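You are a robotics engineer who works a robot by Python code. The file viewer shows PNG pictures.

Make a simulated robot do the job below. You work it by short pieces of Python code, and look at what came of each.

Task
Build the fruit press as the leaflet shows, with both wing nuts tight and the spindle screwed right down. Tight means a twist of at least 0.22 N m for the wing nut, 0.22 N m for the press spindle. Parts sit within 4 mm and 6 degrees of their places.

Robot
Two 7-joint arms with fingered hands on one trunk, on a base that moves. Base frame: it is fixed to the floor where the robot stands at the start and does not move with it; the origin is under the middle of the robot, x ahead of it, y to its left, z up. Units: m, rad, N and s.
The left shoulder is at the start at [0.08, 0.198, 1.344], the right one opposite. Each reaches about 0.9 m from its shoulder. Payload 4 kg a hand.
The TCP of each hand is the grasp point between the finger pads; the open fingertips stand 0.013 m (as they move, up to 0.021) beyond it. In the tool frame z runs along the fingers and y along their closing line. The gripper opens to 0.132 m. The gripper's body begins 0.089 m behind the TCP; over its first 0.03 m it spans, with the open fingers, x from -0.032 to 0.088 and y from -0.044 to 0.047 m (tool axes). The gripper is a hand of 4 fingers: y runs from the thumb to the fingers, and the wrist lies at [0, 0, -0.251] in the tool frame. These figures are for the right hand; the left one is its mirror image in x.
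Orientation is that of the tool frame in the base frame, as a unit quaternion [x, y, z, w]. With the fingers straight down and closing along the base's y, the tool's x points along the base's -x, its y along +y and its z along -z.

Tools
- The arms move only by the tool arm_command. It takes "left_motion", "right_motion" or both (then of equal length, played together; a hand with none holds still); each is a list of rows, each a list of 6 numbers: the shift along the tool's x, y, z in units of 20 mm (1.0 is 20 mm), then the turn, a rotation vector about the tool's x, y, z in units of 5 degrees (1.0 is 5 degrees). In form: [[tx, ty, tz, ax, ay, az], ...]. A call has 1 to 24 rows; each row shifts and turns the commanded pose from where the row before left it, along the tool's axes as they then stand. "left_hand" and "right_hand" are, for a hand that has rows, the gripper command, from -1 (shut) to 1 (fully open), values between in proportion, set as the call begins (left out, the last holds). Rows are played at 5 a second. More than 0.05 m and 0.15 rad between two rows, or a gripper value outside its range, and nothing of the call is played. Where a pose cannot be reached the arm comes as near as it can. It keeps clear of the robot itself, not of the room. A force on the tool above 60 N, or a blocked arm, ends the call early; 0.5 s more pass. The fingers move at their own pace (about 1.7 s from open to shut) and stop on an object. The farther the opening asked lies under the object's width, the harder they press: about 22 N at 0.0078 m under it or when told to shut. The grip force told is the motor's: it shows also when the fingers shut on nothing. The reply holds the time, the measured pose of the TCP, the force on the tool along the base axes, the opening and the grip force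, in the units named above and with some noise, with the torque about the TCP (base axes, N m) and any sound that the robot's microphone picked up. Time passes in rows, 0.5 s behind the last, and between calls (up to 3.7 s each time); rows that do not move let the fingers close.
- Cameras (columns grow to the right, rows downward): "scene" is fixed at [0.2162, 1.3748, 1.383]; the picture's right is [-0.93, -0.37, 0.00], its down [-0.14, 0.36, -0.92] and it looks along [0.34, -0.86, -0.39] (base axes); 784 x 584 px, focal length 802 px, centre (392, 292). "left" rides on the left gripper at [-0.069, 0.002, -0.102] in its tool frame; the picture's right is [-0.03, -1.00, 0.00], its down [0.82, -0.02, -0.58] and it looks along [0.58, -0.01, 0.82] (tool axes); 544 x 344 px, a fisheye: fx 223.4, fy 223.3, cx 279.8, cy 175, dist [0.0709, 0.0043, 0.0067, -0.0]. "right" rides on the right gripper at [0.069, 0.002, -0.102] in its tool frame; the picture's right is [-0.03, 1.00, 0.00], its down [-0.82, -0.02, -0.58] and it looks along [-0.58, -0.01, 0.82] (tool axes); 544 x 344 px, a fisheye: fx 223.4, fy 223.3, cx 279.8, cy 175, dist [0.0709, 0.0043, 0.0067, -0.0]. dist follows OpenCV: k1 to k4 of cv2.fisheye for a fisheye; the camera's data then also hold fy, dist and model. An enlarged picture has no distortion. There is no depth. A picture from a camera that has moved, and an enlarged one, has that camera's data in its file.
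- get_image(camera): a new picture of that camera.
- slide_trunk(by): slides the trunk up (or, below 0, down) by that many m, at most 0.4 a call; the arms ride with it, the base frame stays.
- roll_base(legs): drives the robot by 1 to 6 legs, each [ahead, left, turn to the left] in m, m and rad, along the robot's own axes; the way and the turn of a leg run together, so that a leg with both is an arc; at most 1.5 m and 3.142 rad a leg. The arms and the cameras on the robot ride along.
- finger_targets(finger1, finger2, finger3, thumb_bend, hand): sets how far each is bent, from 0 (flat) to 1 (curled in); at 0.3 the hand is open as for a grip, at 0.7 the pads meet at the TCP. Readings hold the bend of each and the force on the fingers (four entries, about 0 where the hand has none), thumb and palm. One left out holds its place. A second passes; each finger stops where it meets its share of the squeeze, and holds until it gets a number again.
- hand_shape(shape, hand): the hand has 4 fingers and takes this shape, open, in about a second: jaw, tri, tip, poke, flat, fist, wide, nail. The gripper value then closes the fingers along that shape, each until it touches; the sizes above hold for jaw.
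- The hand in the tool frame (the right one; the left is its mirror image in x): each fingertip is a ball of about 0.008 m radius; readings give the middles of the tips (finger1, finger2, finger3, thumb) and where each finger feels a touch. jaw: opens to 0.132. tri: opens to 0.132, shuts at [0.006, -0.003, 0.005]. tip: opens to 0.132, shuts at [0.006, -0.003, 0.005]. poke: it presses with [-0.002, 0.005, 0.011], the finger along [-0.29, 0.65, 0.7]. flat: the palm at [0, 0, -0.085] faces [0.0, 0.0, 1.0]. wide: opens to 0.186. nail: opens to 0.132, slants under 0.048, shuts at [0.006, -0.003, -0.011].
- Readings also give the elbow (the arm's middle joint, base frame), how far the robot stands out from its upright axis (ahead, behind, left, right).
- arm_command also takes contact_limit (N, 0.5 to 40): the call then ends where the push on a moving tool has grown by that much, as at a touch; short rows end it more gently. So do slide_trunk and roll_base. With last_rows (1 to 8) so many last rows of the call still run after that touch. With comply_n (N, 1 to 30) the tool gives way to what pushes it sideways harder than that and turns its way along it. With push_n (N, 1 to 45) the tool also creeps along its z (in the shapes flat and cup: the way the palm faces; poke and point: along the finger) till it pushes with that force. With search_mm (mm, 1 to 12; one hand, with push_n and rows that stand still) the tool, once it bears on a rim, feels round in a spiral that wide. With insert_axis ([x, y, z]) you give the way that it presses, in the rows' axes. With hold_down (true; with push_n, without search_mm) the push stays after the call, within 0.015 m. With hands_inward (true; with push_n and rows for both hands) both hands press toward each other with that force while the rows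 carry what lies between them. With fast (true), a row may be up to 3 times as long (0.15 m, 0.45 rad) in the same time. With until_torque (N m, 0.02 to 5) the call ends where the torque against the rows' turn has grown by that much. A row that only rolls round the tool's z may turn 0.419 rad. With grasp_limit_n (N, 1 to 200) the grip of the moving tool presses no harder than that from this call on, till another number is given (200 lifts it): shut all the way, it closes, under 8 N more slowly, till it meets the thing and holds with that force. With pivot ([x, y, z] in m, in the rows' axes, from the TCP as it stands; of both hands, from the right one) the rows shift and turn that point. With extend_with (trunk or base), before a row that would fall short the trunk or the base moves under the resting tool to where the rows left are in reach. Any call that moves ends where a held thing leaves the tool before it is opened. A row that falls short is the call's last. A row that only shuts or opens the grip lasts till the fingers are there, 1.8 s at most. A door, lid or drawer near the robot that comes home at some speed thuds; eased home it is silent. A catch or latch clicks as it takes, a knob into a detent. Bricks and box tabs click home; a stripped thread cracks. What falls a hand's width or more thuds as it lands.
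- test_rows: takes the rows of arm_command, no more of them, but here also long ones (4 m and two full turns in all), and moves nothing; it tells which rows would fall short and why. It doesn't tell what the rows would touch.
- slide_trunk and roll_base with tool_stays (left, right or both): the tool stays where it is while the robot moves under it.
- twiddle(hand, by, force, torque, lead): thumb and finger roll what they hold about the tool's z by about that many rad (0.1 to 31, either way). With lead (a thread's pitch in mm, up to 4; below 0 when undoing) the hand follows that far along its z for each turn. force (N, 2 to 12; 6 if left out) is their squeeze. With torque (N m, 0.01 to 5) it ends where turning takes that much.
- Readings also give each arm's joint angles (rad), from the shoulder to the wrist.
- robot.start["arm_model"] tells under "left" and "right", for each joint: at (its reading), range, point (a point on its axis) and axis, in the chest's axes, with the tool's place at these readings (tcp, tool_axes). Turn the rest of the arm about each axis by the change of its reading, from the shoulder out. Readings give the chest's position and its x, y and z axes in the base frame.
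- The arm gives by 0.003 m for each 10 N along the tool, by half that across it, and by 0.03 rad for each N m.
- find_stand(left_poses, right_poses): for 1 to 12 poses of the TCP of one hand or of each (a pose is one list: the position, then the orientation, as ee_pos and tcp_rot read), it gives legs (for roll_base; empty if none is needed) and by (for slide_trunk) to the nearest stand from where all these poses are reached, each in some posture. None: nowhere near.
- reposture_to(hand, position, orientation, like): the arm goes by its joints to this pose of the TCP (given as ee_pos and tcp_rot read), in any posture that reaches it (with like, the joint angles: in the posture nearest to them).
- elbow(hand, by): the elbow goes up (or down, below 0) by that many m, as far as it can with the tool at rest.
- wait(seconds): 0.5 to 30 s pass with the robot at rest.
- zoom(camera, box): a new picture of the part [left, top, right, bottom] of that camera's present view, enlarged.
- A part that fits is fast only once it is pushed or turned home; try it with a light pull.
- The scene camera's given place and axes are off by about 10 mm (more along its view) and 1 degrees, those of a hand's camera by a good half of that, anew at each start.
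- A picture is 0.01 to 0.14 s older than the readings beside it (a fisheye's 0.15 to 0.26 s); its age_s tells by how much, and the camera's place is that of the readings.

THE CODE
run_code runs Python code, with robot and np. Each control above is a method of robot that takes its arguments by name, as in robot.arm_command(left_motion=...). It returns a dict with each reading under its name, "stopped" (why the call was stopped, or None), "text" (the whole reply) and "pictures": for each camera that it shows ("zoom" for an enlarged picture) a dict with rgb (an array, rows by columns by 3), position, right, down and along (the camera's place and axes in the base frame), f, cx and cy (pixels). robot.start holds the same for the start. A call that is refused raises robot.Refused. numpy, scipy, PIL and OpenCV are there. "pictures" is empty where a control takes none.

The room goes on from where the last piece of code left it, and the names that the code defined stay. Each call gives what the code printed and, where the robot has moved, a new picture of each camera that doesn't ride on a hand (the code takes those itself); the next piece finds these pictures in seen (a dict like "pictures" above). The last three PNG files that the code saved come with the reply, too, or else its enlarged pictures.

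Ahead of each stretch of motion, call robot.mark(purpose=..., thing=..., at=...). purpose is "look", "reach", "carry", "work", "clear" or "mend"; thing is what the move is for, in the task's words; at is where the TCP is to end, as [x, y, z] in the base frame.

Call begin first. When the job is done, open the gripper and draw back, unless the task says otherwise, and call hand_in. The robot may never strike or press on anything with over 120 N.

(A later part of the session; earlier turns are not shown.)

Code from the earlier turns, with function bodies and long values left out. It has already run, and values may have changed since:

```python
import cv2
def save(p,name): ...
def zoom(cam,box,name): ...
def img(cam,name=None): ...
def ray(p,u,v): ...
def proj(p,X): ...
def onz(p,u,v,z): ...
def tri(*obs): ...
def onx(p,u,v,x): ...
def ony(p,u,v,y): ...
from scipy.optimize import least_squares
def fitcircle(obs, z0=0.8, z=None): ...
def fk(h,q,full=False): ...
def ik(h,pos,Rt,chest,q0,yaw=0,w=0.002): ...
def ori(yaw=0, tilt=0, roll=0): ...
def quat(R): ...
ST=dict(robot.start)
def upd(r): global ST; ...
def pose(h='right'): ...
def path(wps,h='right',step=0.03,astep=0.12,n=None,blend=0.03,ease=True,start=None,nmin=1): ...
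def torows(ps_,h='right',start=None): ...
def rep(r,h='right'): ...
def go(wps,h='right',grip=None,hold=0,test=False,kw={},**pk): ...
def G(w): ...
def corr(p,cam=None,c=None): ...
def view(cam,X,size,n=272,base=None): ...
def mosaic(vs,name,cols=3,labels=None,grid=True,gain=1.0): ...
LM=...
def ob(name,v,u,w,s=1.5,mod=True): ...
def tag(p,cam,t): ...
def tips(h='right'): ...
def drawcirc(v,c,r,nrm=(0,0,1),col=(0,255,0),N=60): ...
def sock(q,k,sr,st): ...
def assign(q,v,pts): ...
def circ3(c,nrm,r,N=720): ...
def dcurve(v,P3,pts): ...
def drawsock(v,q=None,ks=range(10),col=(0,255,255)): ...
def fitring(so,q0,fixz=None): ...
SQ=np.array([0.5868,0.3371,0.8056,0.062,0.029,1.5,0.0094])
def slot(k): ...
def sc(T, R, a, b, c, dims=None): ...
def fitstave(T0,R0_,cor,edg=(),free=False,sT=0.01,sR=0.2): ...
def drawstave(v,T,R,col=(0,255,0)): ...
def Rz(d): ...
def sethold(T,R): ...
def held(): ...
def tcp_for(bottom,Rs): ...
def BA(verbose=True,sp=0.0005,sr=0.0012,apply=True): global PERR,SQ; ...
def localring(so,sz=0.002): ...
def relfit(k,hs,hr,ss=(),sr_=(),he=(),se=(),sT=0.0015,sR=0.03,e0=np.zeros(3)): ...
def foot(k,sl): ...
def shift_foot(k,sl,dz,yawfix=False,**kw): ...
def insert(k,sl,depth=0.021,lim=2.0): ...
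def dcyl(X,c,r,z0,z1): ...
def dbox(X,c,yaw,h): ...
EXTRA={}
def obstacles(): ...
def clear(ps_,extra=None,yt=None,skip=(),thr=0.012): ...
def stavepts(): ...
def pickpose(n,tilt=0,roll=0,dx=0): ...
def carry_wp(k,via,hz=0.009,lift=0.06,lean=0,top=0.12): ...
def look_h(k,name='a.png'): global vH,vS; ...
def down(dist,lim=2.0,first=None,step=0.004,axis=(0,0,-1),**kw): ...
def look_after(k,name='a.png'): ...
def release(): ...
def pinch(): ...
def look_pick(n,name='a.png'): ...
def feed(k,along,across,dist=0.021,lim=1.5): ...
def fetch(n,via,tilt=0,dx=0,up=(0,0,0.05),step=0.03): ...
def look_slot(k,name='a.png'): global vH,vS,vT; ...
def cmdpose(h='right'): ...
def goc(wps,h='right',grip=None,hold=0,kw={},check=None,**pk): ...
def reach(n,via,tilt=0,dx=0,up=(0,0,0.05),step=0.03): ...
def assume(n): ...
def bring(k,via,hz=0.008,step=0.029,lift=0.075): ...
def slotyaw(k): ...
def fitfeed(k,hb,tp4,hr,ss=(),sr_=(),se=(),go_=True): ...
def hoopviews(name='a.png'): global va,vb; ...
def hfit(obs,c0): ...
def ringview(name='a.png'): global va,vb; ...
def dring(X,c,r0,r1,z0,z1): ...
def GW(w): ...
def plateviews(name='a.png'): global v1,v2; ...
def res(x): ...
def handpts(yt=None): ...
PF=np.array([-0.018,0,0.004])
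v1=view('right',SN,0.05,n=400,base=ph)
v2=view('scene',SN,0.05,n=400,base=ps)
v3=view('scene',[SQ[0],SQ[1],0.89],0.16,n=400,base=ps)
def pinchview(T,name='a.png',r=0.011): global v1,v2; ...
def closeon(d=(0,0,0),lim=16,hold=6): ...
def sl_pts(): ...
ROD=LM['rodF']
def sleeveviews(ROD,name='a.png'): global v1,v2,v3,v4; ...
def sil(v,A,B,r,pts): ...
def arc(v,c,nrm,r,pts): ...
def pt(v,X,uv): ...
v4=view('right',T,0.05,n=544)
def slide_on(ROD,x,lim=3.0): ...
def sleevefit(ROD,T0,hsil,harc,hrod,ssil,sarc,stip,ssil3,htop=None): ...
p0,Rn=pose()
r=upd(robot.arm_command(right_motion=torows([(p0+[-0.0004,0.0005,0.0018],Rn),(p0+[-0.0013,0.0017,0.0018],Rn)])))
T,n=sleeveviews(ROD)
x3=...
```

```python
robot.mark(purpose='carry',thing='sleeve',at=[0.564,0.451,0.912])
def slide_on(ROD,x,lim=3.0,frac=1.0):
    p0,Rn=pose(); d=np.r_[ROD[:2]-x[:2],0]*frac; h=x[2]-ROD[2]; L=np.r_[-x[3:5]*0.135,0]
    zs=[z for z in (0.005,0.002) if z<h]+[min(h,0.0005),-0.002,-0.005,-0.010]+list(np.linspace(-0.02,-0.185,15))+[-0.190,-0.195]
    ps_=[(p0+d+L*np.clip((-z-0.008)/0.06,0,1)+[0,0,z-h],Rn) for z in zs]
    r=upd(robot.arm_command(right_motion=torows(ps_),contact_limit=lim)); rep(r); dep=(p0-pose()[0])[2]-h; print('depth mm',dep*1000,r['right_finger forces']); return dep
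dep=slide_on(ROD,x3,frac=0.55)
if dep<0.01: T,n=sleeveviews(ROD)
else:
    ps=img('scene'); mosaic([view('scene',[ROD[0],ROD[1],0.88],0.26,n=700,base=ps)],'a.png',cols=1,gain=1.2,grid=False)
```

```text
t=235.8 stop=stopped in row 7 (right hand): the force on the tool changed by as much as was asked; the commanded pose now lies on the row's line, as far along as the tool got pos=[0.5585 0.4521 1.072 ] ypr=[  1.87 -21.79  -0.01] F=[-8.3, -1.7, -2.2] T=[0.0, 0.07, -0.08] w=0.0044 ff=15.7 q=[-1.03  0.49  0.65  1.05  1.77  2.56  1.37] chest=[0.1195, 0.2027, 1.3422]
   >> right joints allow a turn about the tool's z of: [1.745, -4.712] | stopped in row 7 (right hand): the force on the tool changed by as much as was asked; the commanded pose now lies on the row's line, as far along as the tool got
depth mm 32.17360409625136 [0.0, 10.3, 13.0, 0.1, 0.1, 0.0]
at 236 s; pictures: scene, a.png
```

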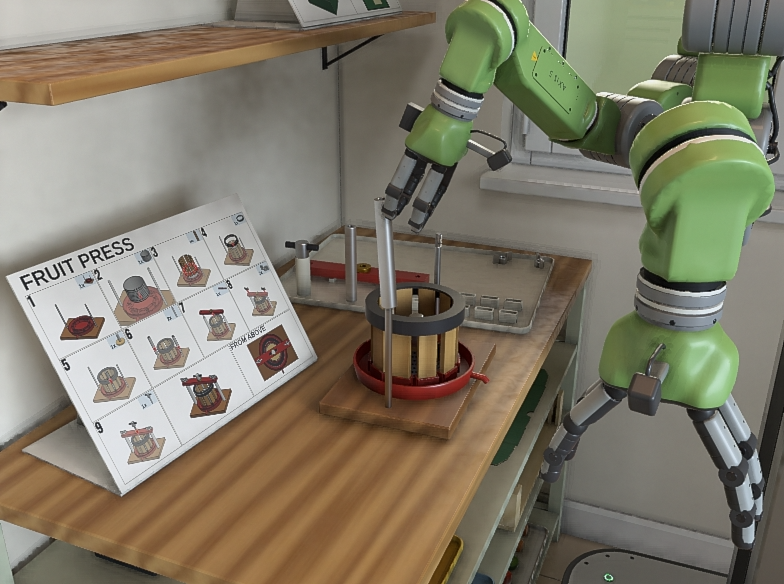

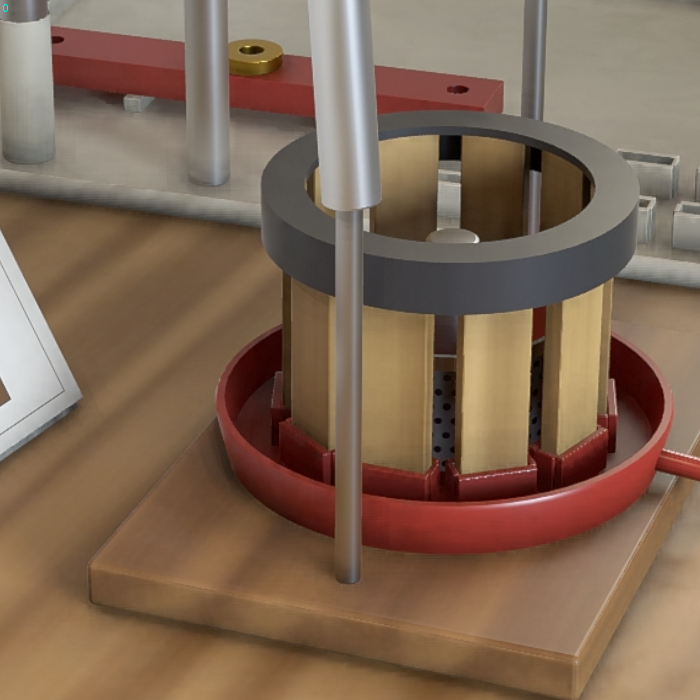

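```python
print(ST['right_fingertips'],ST.get('right_touch'))
ph=img('right','b.png'); ps=img('scene'); m=tips()[1:3].mean(0)
mosaic([view('scene',[ROD[0],ROD[1],1.02],0.2,n=600,base=ps),view('right',m,0.08,n=600,base=ph)],'a.png',cols=2,gain=1.2,grid=False)
```

```text
[[0.0186, 0.0055, 0.0037], [-0.0173, 0.0102, 0.0029], [-0.018, -0.0114, 0.0026], [0.0179, -0.0051, 0.0035]] [None, [-0.0232, 0.0081, 0.0112], [-0.0226, -0.0089, 0.011], None]
at 236 s; pictures: b.png, a.png
```

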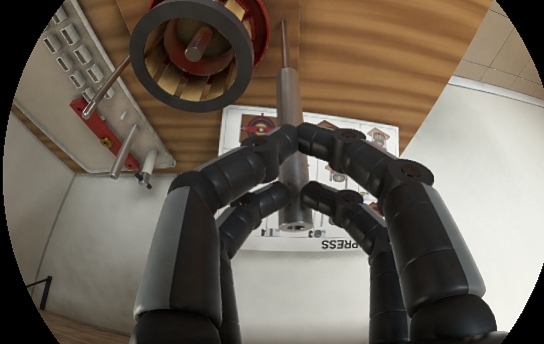

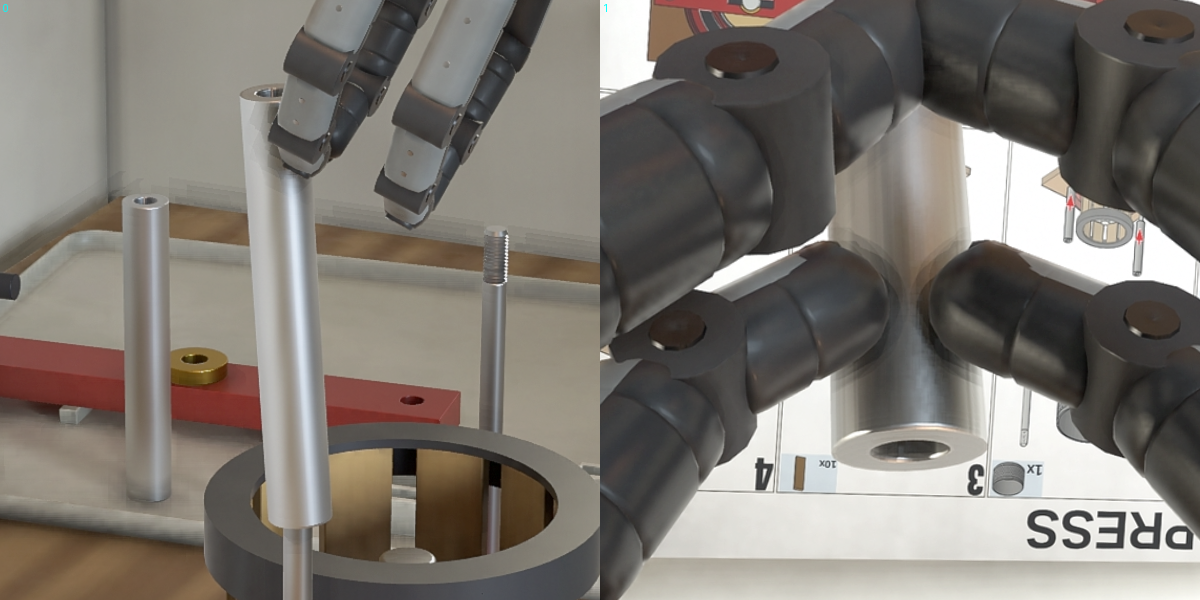

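```python
robot.mark(purpose='mend',thing='sleeve',at=[0.568,0.451,1.072])
print(cmdpose()[0])
p0,Rn=pose()
r=upd(robot.arm_command(right_motion=torows([(p0+[0.001,0,0],Rn),(p0+[0.002,0,0],Rn)])+[[0]*6]*2,right_hand=-1,grasp_limit_n=4)); rep(r); print(r['right_fingertips'],r['right_finger forces'],r.get('right_touch'))
def slv():
    ph=img('right'); ps=img('scene'); m=tips()[1:3].mean(0)
    mosaic([view('scene',[ROD[0],ROD[1],m[2]-0.055],0.2,n=600,base=ps),view('right',m,0.08,n=600,base=ph)],'a.png',cols=2,gain=1.2,grid=False)
slv()
```

```text
[0.5631 0.4514 1.0726]
t=237.1 stop=None pos=[0.5598 0.4519 1.0727] ypr=[  1.97 -21.79   0.09] F=[-9.4, -2.5, -0.7] T=[-0.01, 0.01, -0.1] w=0.0044 ff=4.4 q=[-1.02  0.5   0.64  1.05  1.77  2.56  1.38] chest=[0.1206, 0.2022, 1.3425]
   >> right joints allow a turn about the tool's z of: [1.745, -4.712]
[[0.0186, 0.0062, 0.0042], [-0.0173, 0.0102, 0.0029], [-0.0177, -0.0118, 0.0044], [0.0179, -0.0057, 0.0048]] [0.1, 2.9, 6.4, 0.0, 0.1, 0.0] [None, [-0.0239, 0.0067, 0.0068], [-0.0231, -0.009, 0.0071], None]
at 237 s; pictures: scene, a.png
```

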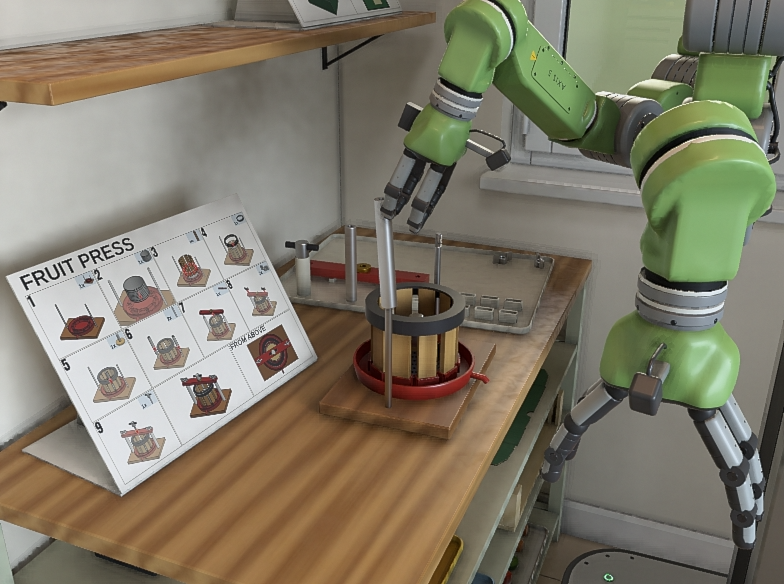

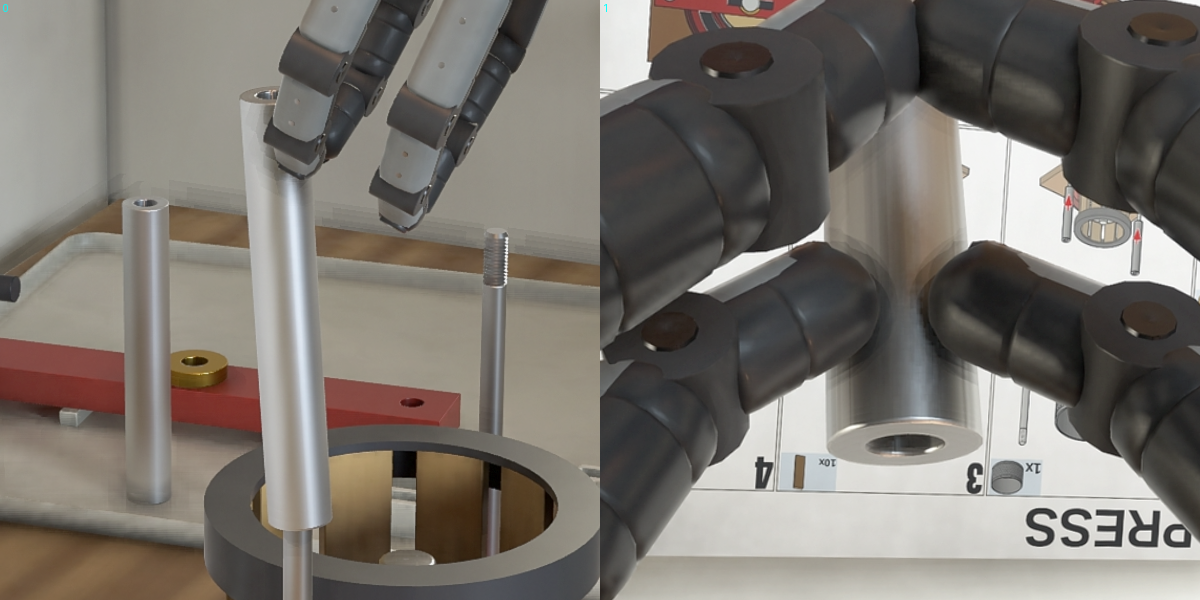

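```python
p0,Rn=pose()
r=upd(robot.arm_command(right_motion=[[0]*6]*3+torows([(p0+[0.001,0,0],Rn),(p0+[0.002,0,0],Rn)])+[[0]*6]*2,right_hand=-1,grasp_limit_n=1.5)); rep(r); print(r['right_fingertips'],r['right_finger forces'],r.get('right_touch'),r['right_bend'])
slv()
```

```text
t=239.0 stop=None pos=[0.5651 0.4524 1.0726] ypr=[  1.97 -21.9    0.09] F=[-1.8, -0.3, 0.3] T=[0.0, -0.05, -0.02] w=0.0047 ff=1.7 q=[-1.02  0.51  0.63  1.05  1.78  2.54  1.38] chest=[0.1221, 0.2019, 1.3425]
   >> right joints allow a turn about the tool's z of: [1.745, -4.712]
[[0.018, 0.0077, 0.0053], [-0.0185, 0.0159, 0.005], [-0.0175, -0.015, 0.0049], [0.0179, -0.0057, 0.0048]] [0.0, 0.9, 1.7, 0.1, 0.0, 0.1] [None, [-0.0205, 0.0103, 0.0056], [-0.0207, -0.0099, 0.0056], None] [0.7, 0.65, 0.66, 0.7]
at 239 s; pictures: scene, a.png
```

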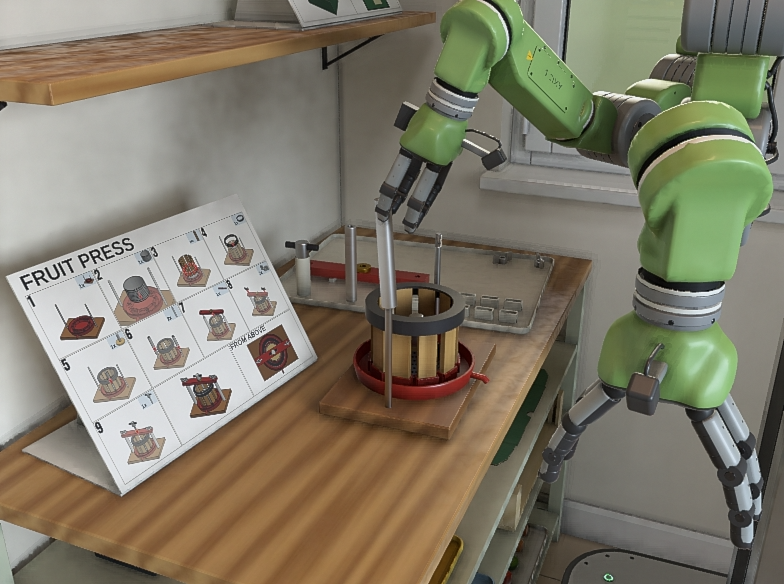

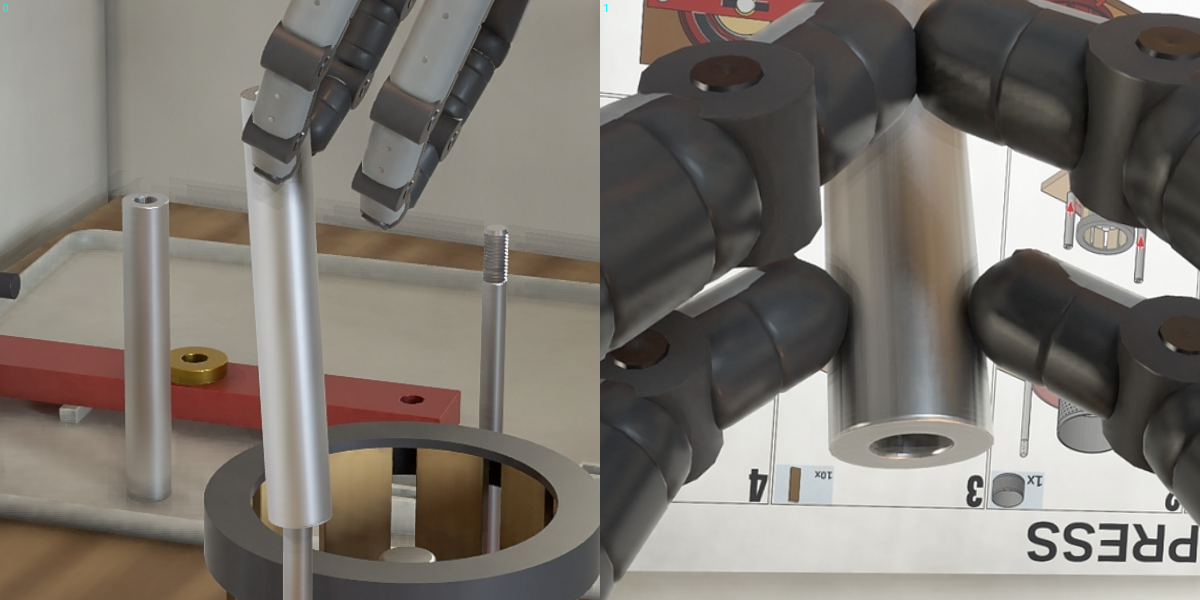

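```python
p0,Rn=pose()
r=upd(robot.arm_command(right_motion=torows([(p0+[0.0085*(i+1)/6,0,0],Rn) for i in range(6)]))); rep(r); print(r['right_fingertips'],r['right_finger forces'],r.get('right_touch'),r['right_bend'])
slv()
```

```text
t=240.7 stop=None pos=[0.5741 0.4519 1.0715] ypr=[  1.97 -21.9    0.09] F=[-0.8, 0.5, -0.2] T=[0.0, 0.01, -0.01] w=0.0045 ff=0.1 q=[-1.    0.53  0.61  1.04  1.8   2.52  1.38] chest=[0.1223, 0.2027, 1.3425]
   >> right joints allow a turn about the tool's z of: [1.745, -4.712] | heard: thud
[[0.0176, 0.0067, 0.006], [-0.0178, 0.0153, 0.0046], [-0.0176, -0.0138, 0.0049], [0.0179, -0.0057, 0.0048]] [0.1, 0.1, 0.1, 0.0, 0.0, 0.0] None [0.7, 0.66, 0.67, 0.7]
at 241 s; pictures: scene, a.png
```

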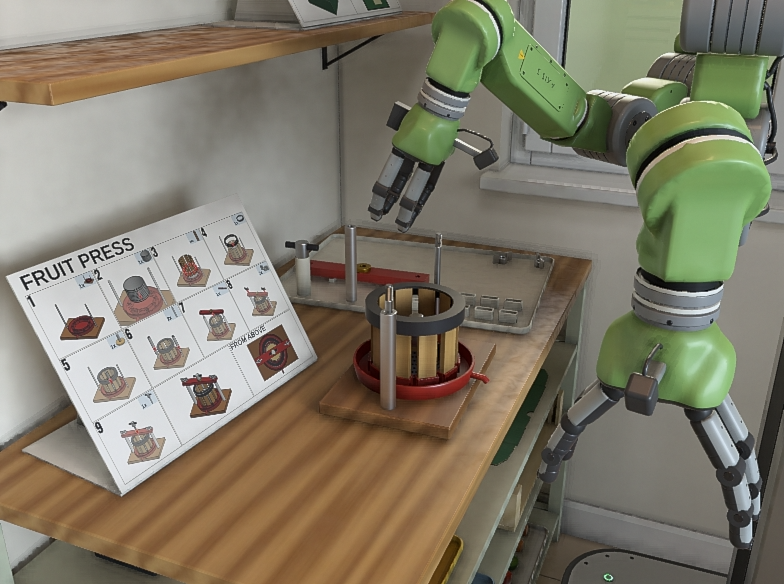

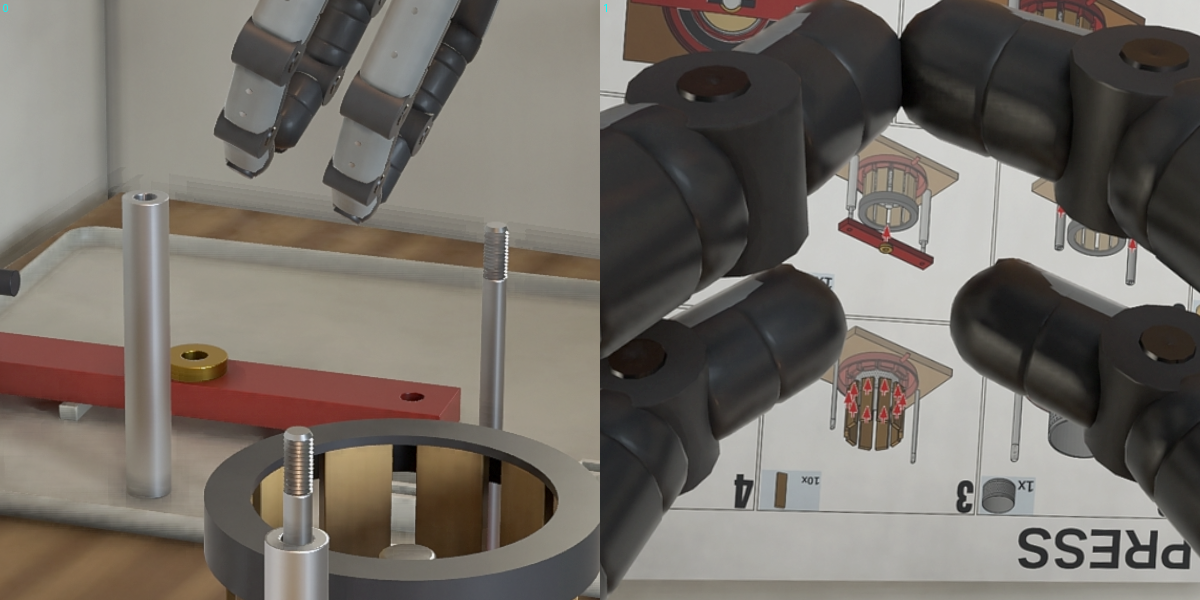

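```python
ps=img('scene')
va=view('scene',[0.585,0.39,0.87],0.27,n=800,base=ps)
for c_,r_ in (([ROD[0],ROD[1],0.7805],0.011),([ROD[0],ROD[1],0.9305],0.011),(ROD,0.004),(LM['rodN'],0.004),([SQ[0],SQ[1],0.901],0.0755)): va=drawcirc(va,c_,r_)
mosaic([va],'b.png',cols=1,gain=1.2,grid=False)
EXTRA['sleeve1']=lambda X:dcyl(X,LM['rodF'],0.011,0.78,0.9305)
SF=LM['sleeveF'].copy(); Rt=ori(2,22); tg=SF+[0.0005,0,-0.015]-Rt@PF
robot.mark(purpose='reach',thing='sleeve',at=tg.round(3).tolist())
r=goc([([0.70,0.25,1.04],Rt),(tg+[-0.004,0,0.06],Rt),(tg,Rt)],step=0.027,grip=GW(0.036),hold=1,kw=dict(grasp_limit_n=16),check=dict(min=3,yt=[0.026]*4)); print(r['right_fingertips'],tips()[1:3].mean(0))
pinchview(SF)
```

```text
21 rows; close to: {'sleeveF': (7.0, 'row', 21, 'hand')}
t=245.4 stop=None pos=[0.7908 0.0842 0.8947] ypr=[  2.09 -21.9    0.06] F=[0.1, 0.0, -0.4] T=[-0.03, -0.03, 0.01] w=0.0342 ff=0.1 q=[-0.15  0.38  0.3   1.17  2.55  1.77  1.14] chest=[0.1227, 0.201, 1.3429]
   >> right joints allow a turn about the tool's z of: [1.745, -4.189]
   target [0.79   0.0844 0.8949]
[[0.0183, 0.0259, 0.0057], [-0.0183, 0.0257, 0.0048], [-0.0178, -0.0261, 0.0047], [0.018, -0.0251, 0.0057]] [0.8093 0.0847 0.897 ]
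at 245 s; pictures: scene, b.png, a.png
```

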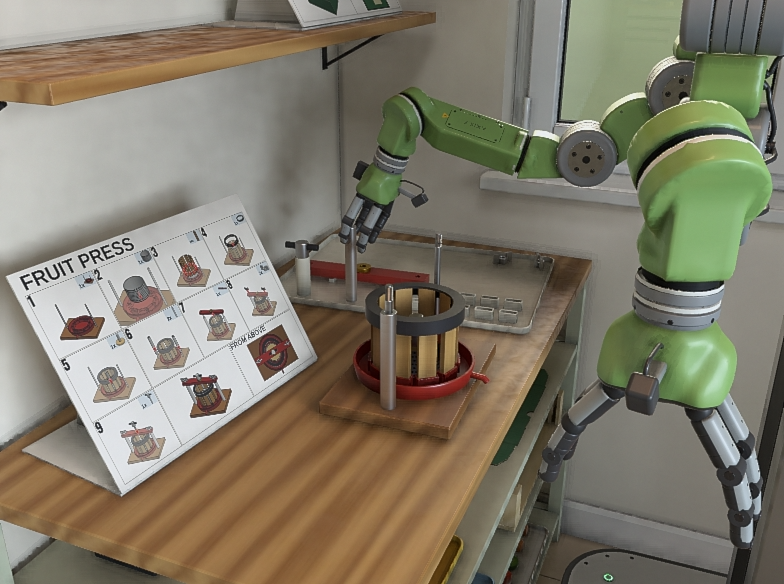

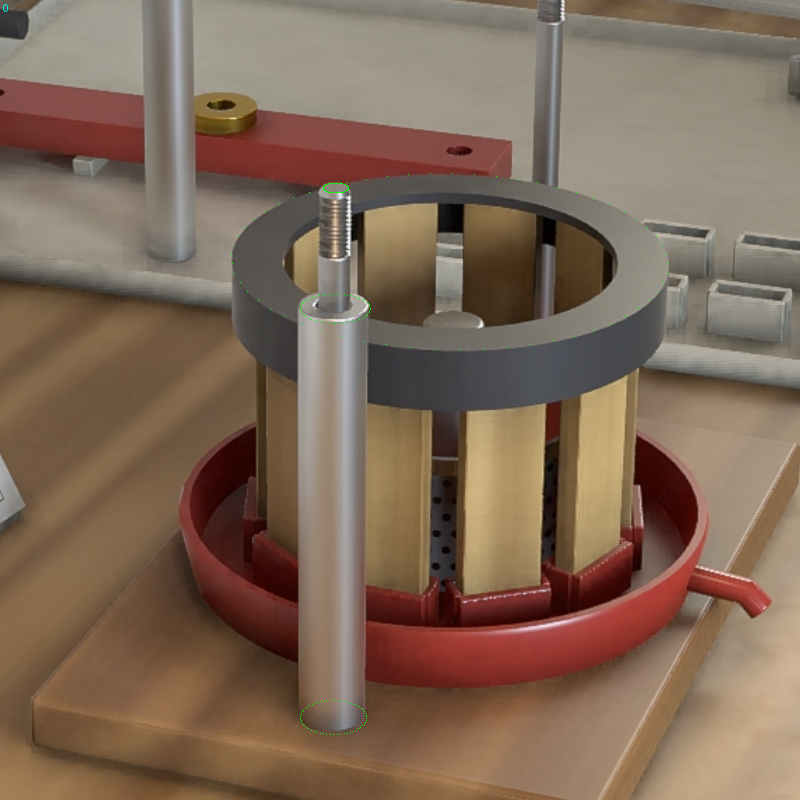

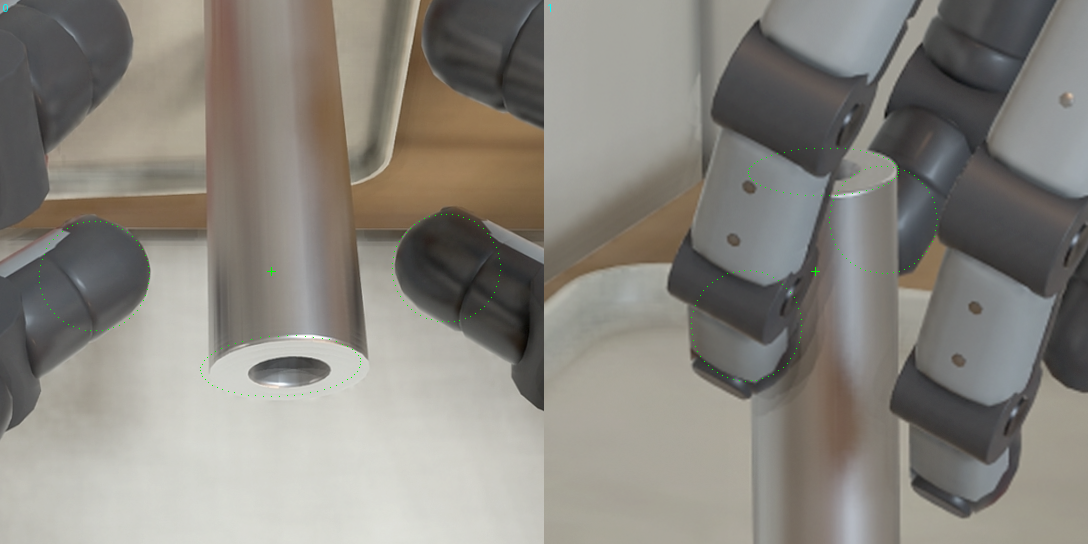

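```python
p0,Rn=pose()
r=upd(robot.arm_command(right_motion=torows([(p0+[-0.0013,0.0014,0],Rn)]),right_hand=GW(0.027))); rep(r); print(r['right_fingertips'],tips()[1:3].mean(0))
pinchview(SF)
```

```text
t=246.1 stop=None pos=[0.7895 0.0852 0.894 ] ypr=[  1.97 -22.04   0.08] F=[0.0, -0.5, 0.1] T=[-0.02, 0.0, 0.0] w=0.0283 ff=0.0 q=[-0.15  0.38  0.3   1.17  2.55  1.77  1.14] chest=[0.1228, 0.2012, 1.3429]
   >> right joints allow a turn about the tool's z of: [1.745, -4.189]
[[0.0184, 0.0215, 0.0046], [-0.0182, 0.0207, 0.0049], [-0.0179, -0.0213, 0.005], [0.0182, -0.0217, 0.0043]] [0.8081 0.0855 0.8962]
at 246 s; pictures: scene, a.png
```

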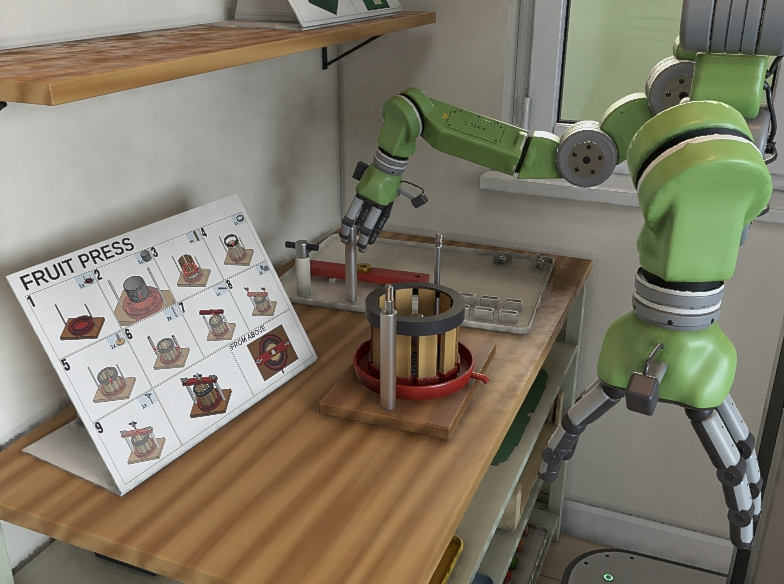

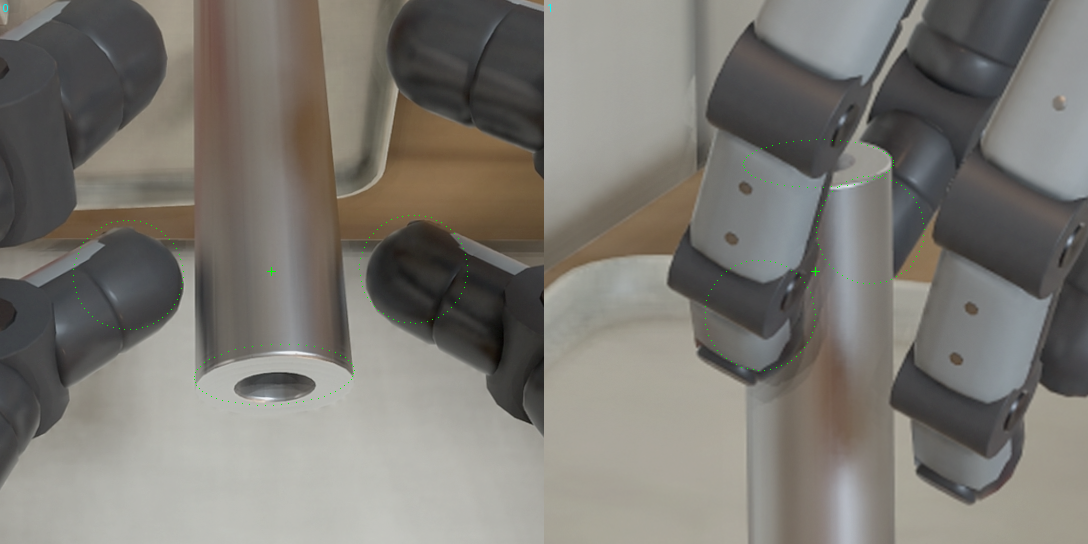

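```python
import inspect
print(pose(), cmdpose()[0], tips()); print({k:v for k,v in ST.items() if k.startswith('right') })
print(EXTRA)
pinchview(LM['sleeveF'])
```

```text
(array([0.7895, 0.0852, 0.894 ]), array([[-0.9264, -0.0349,  0.3749],
       [-0.0319,  0.9994,  0.0144],
       [-0.3752,  0.0014, -0.9269]])) [0.7888 0.0864 0.8947] [[0.7734 0.1062 0.8829]
 [0.8075 0.1065 0.8963]
 [0.8087 0.0646 0.8961]
 [0.775  0.063  0.8832]]
{'right_ee_pos': [0.7895, 0.0852, 0.894], 'right_tcp_rot': [-0.017, 0.981, 0.004, 0.191], 'right_force': [0.0, -0.5, 0.1], 'right_wrist_torque': [-0.02, 0.0, 0.0], 'right_width': 0.0283, 'right_finger_force': 0.0, 'right_shape': 'wide', 'right_bend': [0.63, 0.63, 0.62, 0.61], 'right_finger forces': [0.0, 0.0, 0.0, 0.1, 0.1, 0.0], 'right_fingertips': [[0.0184, 0.0215, 0.0046], [-0.0182, 0.0207, 0.0049], [-0.0179, -0.0213, 0.005], [0.0182, -0.0217, 0.0043]], 'right_joint angles': [-0.15, 0.375, 0.304, 1.173, 2.55, 1.77, 1.141], 'right_elbow': [0.3954, 0.0328, 1.0797], "right joints allow a turn about the tool's z of": [1.745, -4.189]}
{'basket': <function <lambda> at 0x7f748bd2aa20>, 'staves': <function <lambda> at 0x7f748bd2bd80>, 'sieve': <function <lambda> at 0x7f748bd2a980>, 'stem': <function <lambda> at 0x7f748b861620>, 'shelf': <function <lambda> at 0x7f748b860ea0>, 'sleeveN': None, 'sleeve1': <function <lambda> at 0x7f748bcb3f60>}
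at 246 s; pictures: scene, a.png
```

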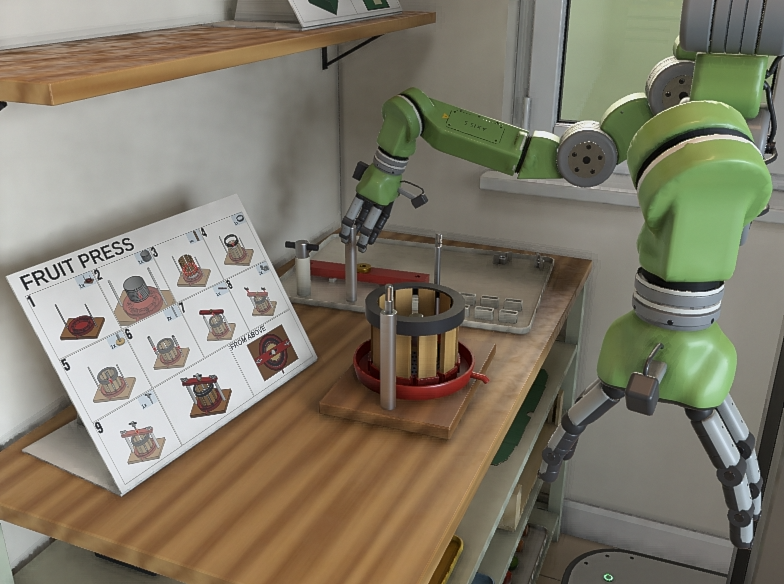

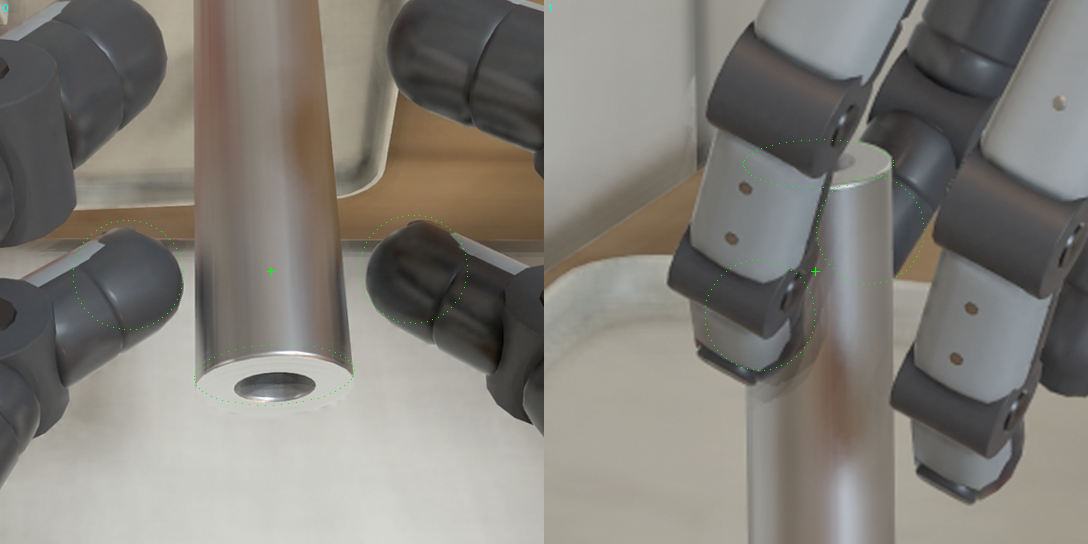

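```python
robot.mark(purpose='reach',thing='second spacer sleeve',at=[0.7895,0.0852,0.894])
r=closeon(lim=7,hold=8)
print(tips()); pinchview(LM['sleeveF'])
```

```text
t=249.0 stop=None pos=[0.7896 0.0857 0.8938] ypr=[  1.85 -21.9    0.11] F=[0.2, 0.7, -1.6] T=[0.01, 0.06, 0.0] w=0.003 ff=6.4 q=[-0.15  0.38  0.3   1.17  2.55  1.77  1.14] chest=[0.123, 0.2011, 1.3429]
   >> right joints allow a turn about the tool's z of: [1.745, -4.189]
[[0.0177, 0.0056, 0.0046], [-0.0176, 0.0158, 0.0036], [-0.018, -0.0159, 0.0043], [0.0181, -0.0054, 0.0051]] [0.0, 4.7, 4.9, 0.0, 0.0, 0.0] [None, [-0.0166, 0.0109, 0.0041], [-0.0194, -0.0105, 0.0048], None]
[[0.7747 0.0908 0.8829]
 [0.8067 0.1021 0.8971]
 [0.8084 0.0704 0.8965]
 [0.7749 0.0798 0.8823]]
at 249 s; pictures: scene, a.png
```

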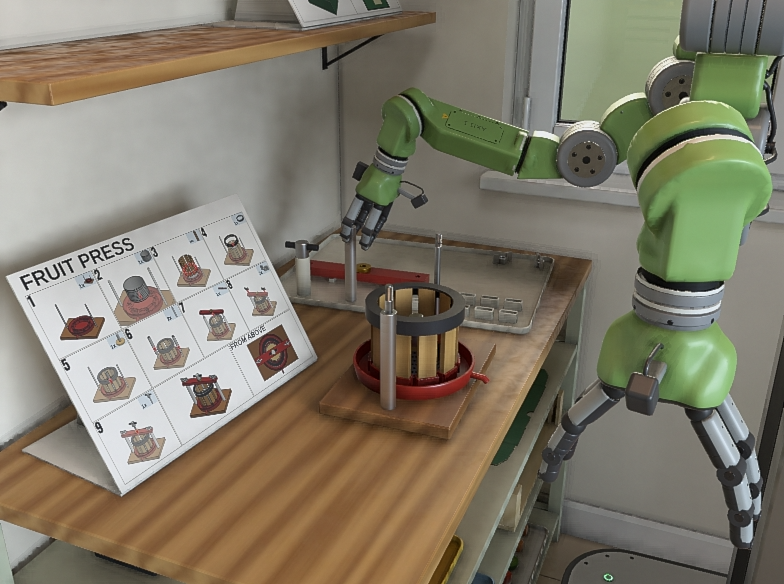

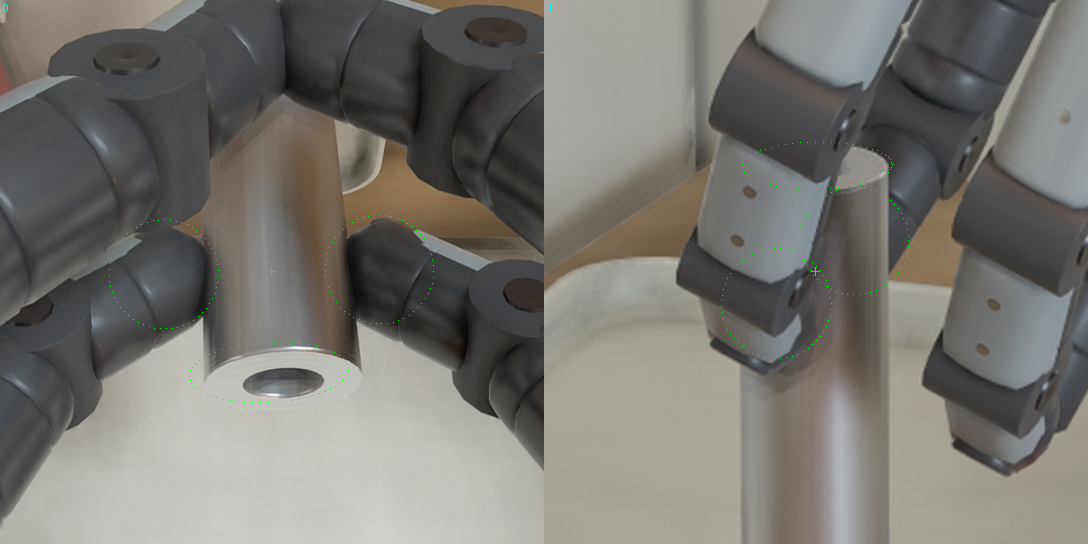

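```python
pg,Rg=pose(); m=tips()[1:3].mean(0); ST_=Rg.T@(np.array([m[0],m[1],0.913])-pg); SA=Rg.T@np.array([0,0,1.])
EXTRA['sleeveF']=None; ROD=LM['rodN']
pc,Rc=cmdpose()
T=ROD+[0,0,0.15+0.009]; pt_=T-Rg@ST_; print(pt_,pc-pg)
robot.mark(purpose='carry',thing='second spacer sleeve',at=[float(v) for v in pt_-[0,0,0.2]])
r=goc([(pc+[0,0,0.05],Rc),(np.r_[pt_[0]+0.07,pt_[1]-0.045,pt_[2]+0.035],Rc),(pt_+[0,0,0.04],Rc),(pt_,Rc)],hold=1,step=0.035,check=dict(min=3,extra=sl_pts(),yt=0.016,skip=('table',)))
print(r['right_finger forces'],r['right_touch'],r['right_fingertips'])
T0,n0=sleeveviews(ROD)
```

```text
[0.5721 0.2219 1.1114] [-0.0007  0.001   0.0008]
Traceback (most recent call last):
  File "code77", line 15, in goc
    thr=check.pop('min',2); c=clear(ps_,**check); assert not c or min(v[0] for v in c.values())>thr,c
                              ~~~~~^^^^^^^^^^^^^
  File "code56", line 26, in clear
    P=handpts(yt)
  File "code113", line 3, in handpts
    def handpts(yt=None): return np.r_[_hp(yt),[[0,0,-0.17,0.04],[0,0,-0.22,0.045],[0,0,-0.26,0.055]]]
                                       ~~~^^^^
  File "code102", line 4, in handpts
    for (x,s),y in zip(((0.018,1),(-0.018,1),(-0.018,-1),(0.018,-1)),yt):
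                   ~~~^^^^^^^^^^^^^^^^^^^^^^^^^^^^^^^^^^^^^^^^^^^^^^^^^^
TypeError: 'float' object is not iterable
at 249 s; pictures: scene
```

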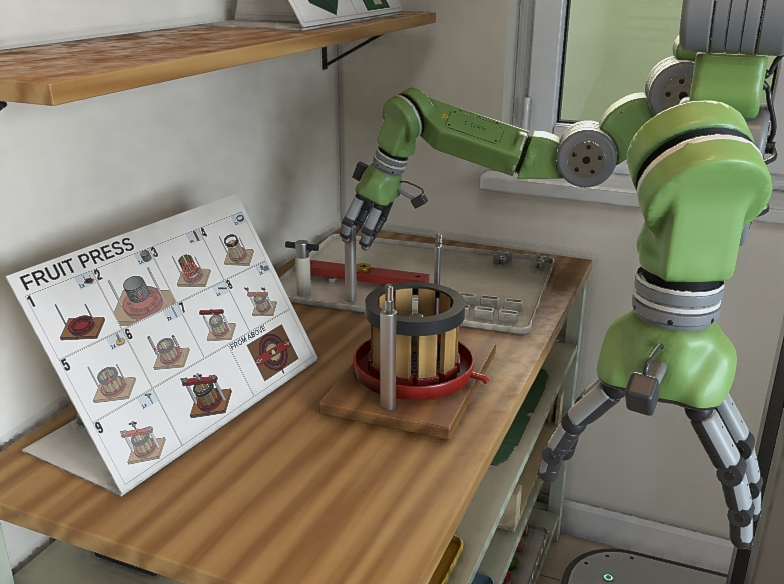

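```python
r=goc([(pc+[0,0,0.05],Rc),(np.r_[pt_[0]+0.07,pt_[1]-0.045,pt_[2]+0.035],Rc),(pt_+[0,0,0.04],Rc),(pt_,Rc)],hold=1,step=0.035,check=dict(min=3,extra=sl_pts(),skip=('table',)))
print(r['right_finger forces'],r['right_touch'],r['right_fingertips'])
T0,n0=sleeveviews(ROD)
```

```text
15 rows; close to: {'rodN': (8.6, 'row', 15, 'held')}
t=252.4 stop=None pos=[0.5728 0.2217 1.1125] ypr=[  1.85 -21.9    0.11] F=[0.1, 0.2, -2.0] T=[0.03, -0.02, 0.0] w=0.003 ff=6.9 q=[-0.65 -0.36  1.52  1.21  1.67  2.78  0.83] chest=[0.1224, 0.2019, 1.3427]
   >> right joints allow a turn about the tool's z of: [2.269, -3.84]
   target [0.5721 0.2219 1.1114]
[0.0, 4.6, 4.6, 0.1, 0.1, 0.0] [None, [-0.0178, 0.0115, 0.0047], [-0.0197, -0.01, 0.0048], None] [[0.0177, 0.0056, 0.0046], [-0.0176, 0.0158, 0.0036], [-0.018, -0.0159, 0.0043], [0.0181, -0.0054, 0.0051]]
T [0.5908 0.2222 1.1317] B [0.5908 0.2222 0.9817] rod [0.5901 0.2225 0.9716]
at 253 s; pictures: scene, a.png
```

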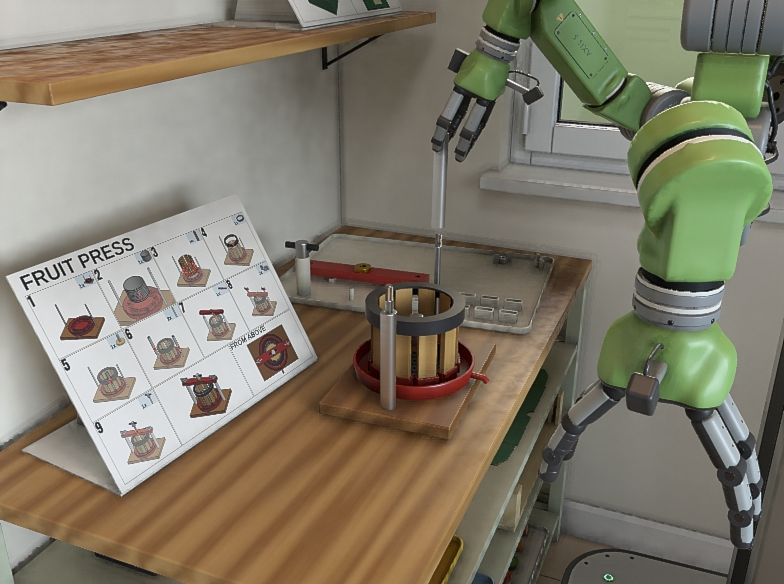

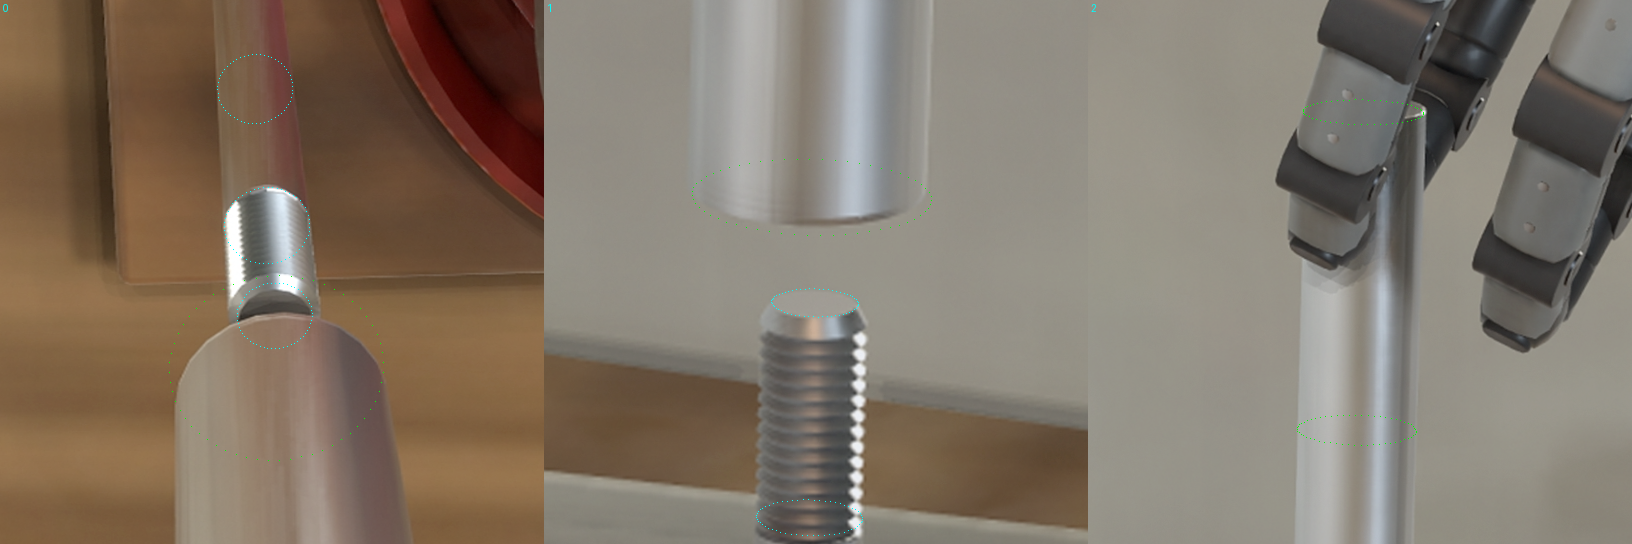

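```python
def edgeprof(v,y,x0,x1):
    g=cv2.GaussianBlur(v['rgb'].astype(np.float32),(0,0),1.2)[y-6:y+7].mean(0)
    d=np.linalg.norm(np.gradient(g,axis=0),axis=1); return x0+int(d[x0:x1].argmax())
print([ (edgeprof(v1,y,165,185),edgeprof(v1,y,380,420)) for y in (420,470,530)])
print([ (edgeprof(v1,y,205,228),edgeprof(v1,y,275,312)) for y in (15,100,170)])
print([ (edgeprof(v2,y,135,155),edgeprof(v2,y,378,398)) for y in (20,80,150)])
print([ (edgeprof(v3,y,200,220),edgeprof(v3,y,318,340)) for y in (320,420,530)])
def enh(v):
    a=v['rgb'].astype(float); lo,hi=np.percentile(a,[1,99]); return dict(v,rgb=np.clip((a-lo)/(hi-lo)*255,0,255).astype(np.uint8))
mosaic([enh(v1),enh(v2),enh(v3)],'a.png',cols=3,grid=False)
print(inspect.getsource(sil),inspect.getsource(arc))
```

```text
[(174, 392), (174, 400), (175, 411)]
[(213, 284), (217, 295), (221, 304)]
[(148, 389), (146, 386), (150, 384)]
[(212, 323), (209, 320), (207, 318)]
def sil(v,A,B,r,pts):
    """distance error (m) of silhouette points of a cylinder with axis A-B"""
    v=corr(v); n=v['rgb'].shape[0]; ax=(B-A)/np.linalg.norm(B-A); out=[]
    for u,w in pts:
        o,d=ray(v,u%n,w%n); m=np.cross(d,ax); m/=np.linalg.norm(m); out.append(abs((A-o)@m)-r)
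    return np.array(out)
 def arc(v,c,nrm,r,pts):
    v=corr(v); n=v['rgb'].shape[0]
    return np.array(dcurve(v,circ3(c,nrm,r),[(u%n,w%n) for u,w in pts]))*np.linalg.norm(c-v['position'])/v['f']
at 253 s; pictures: a.png
```

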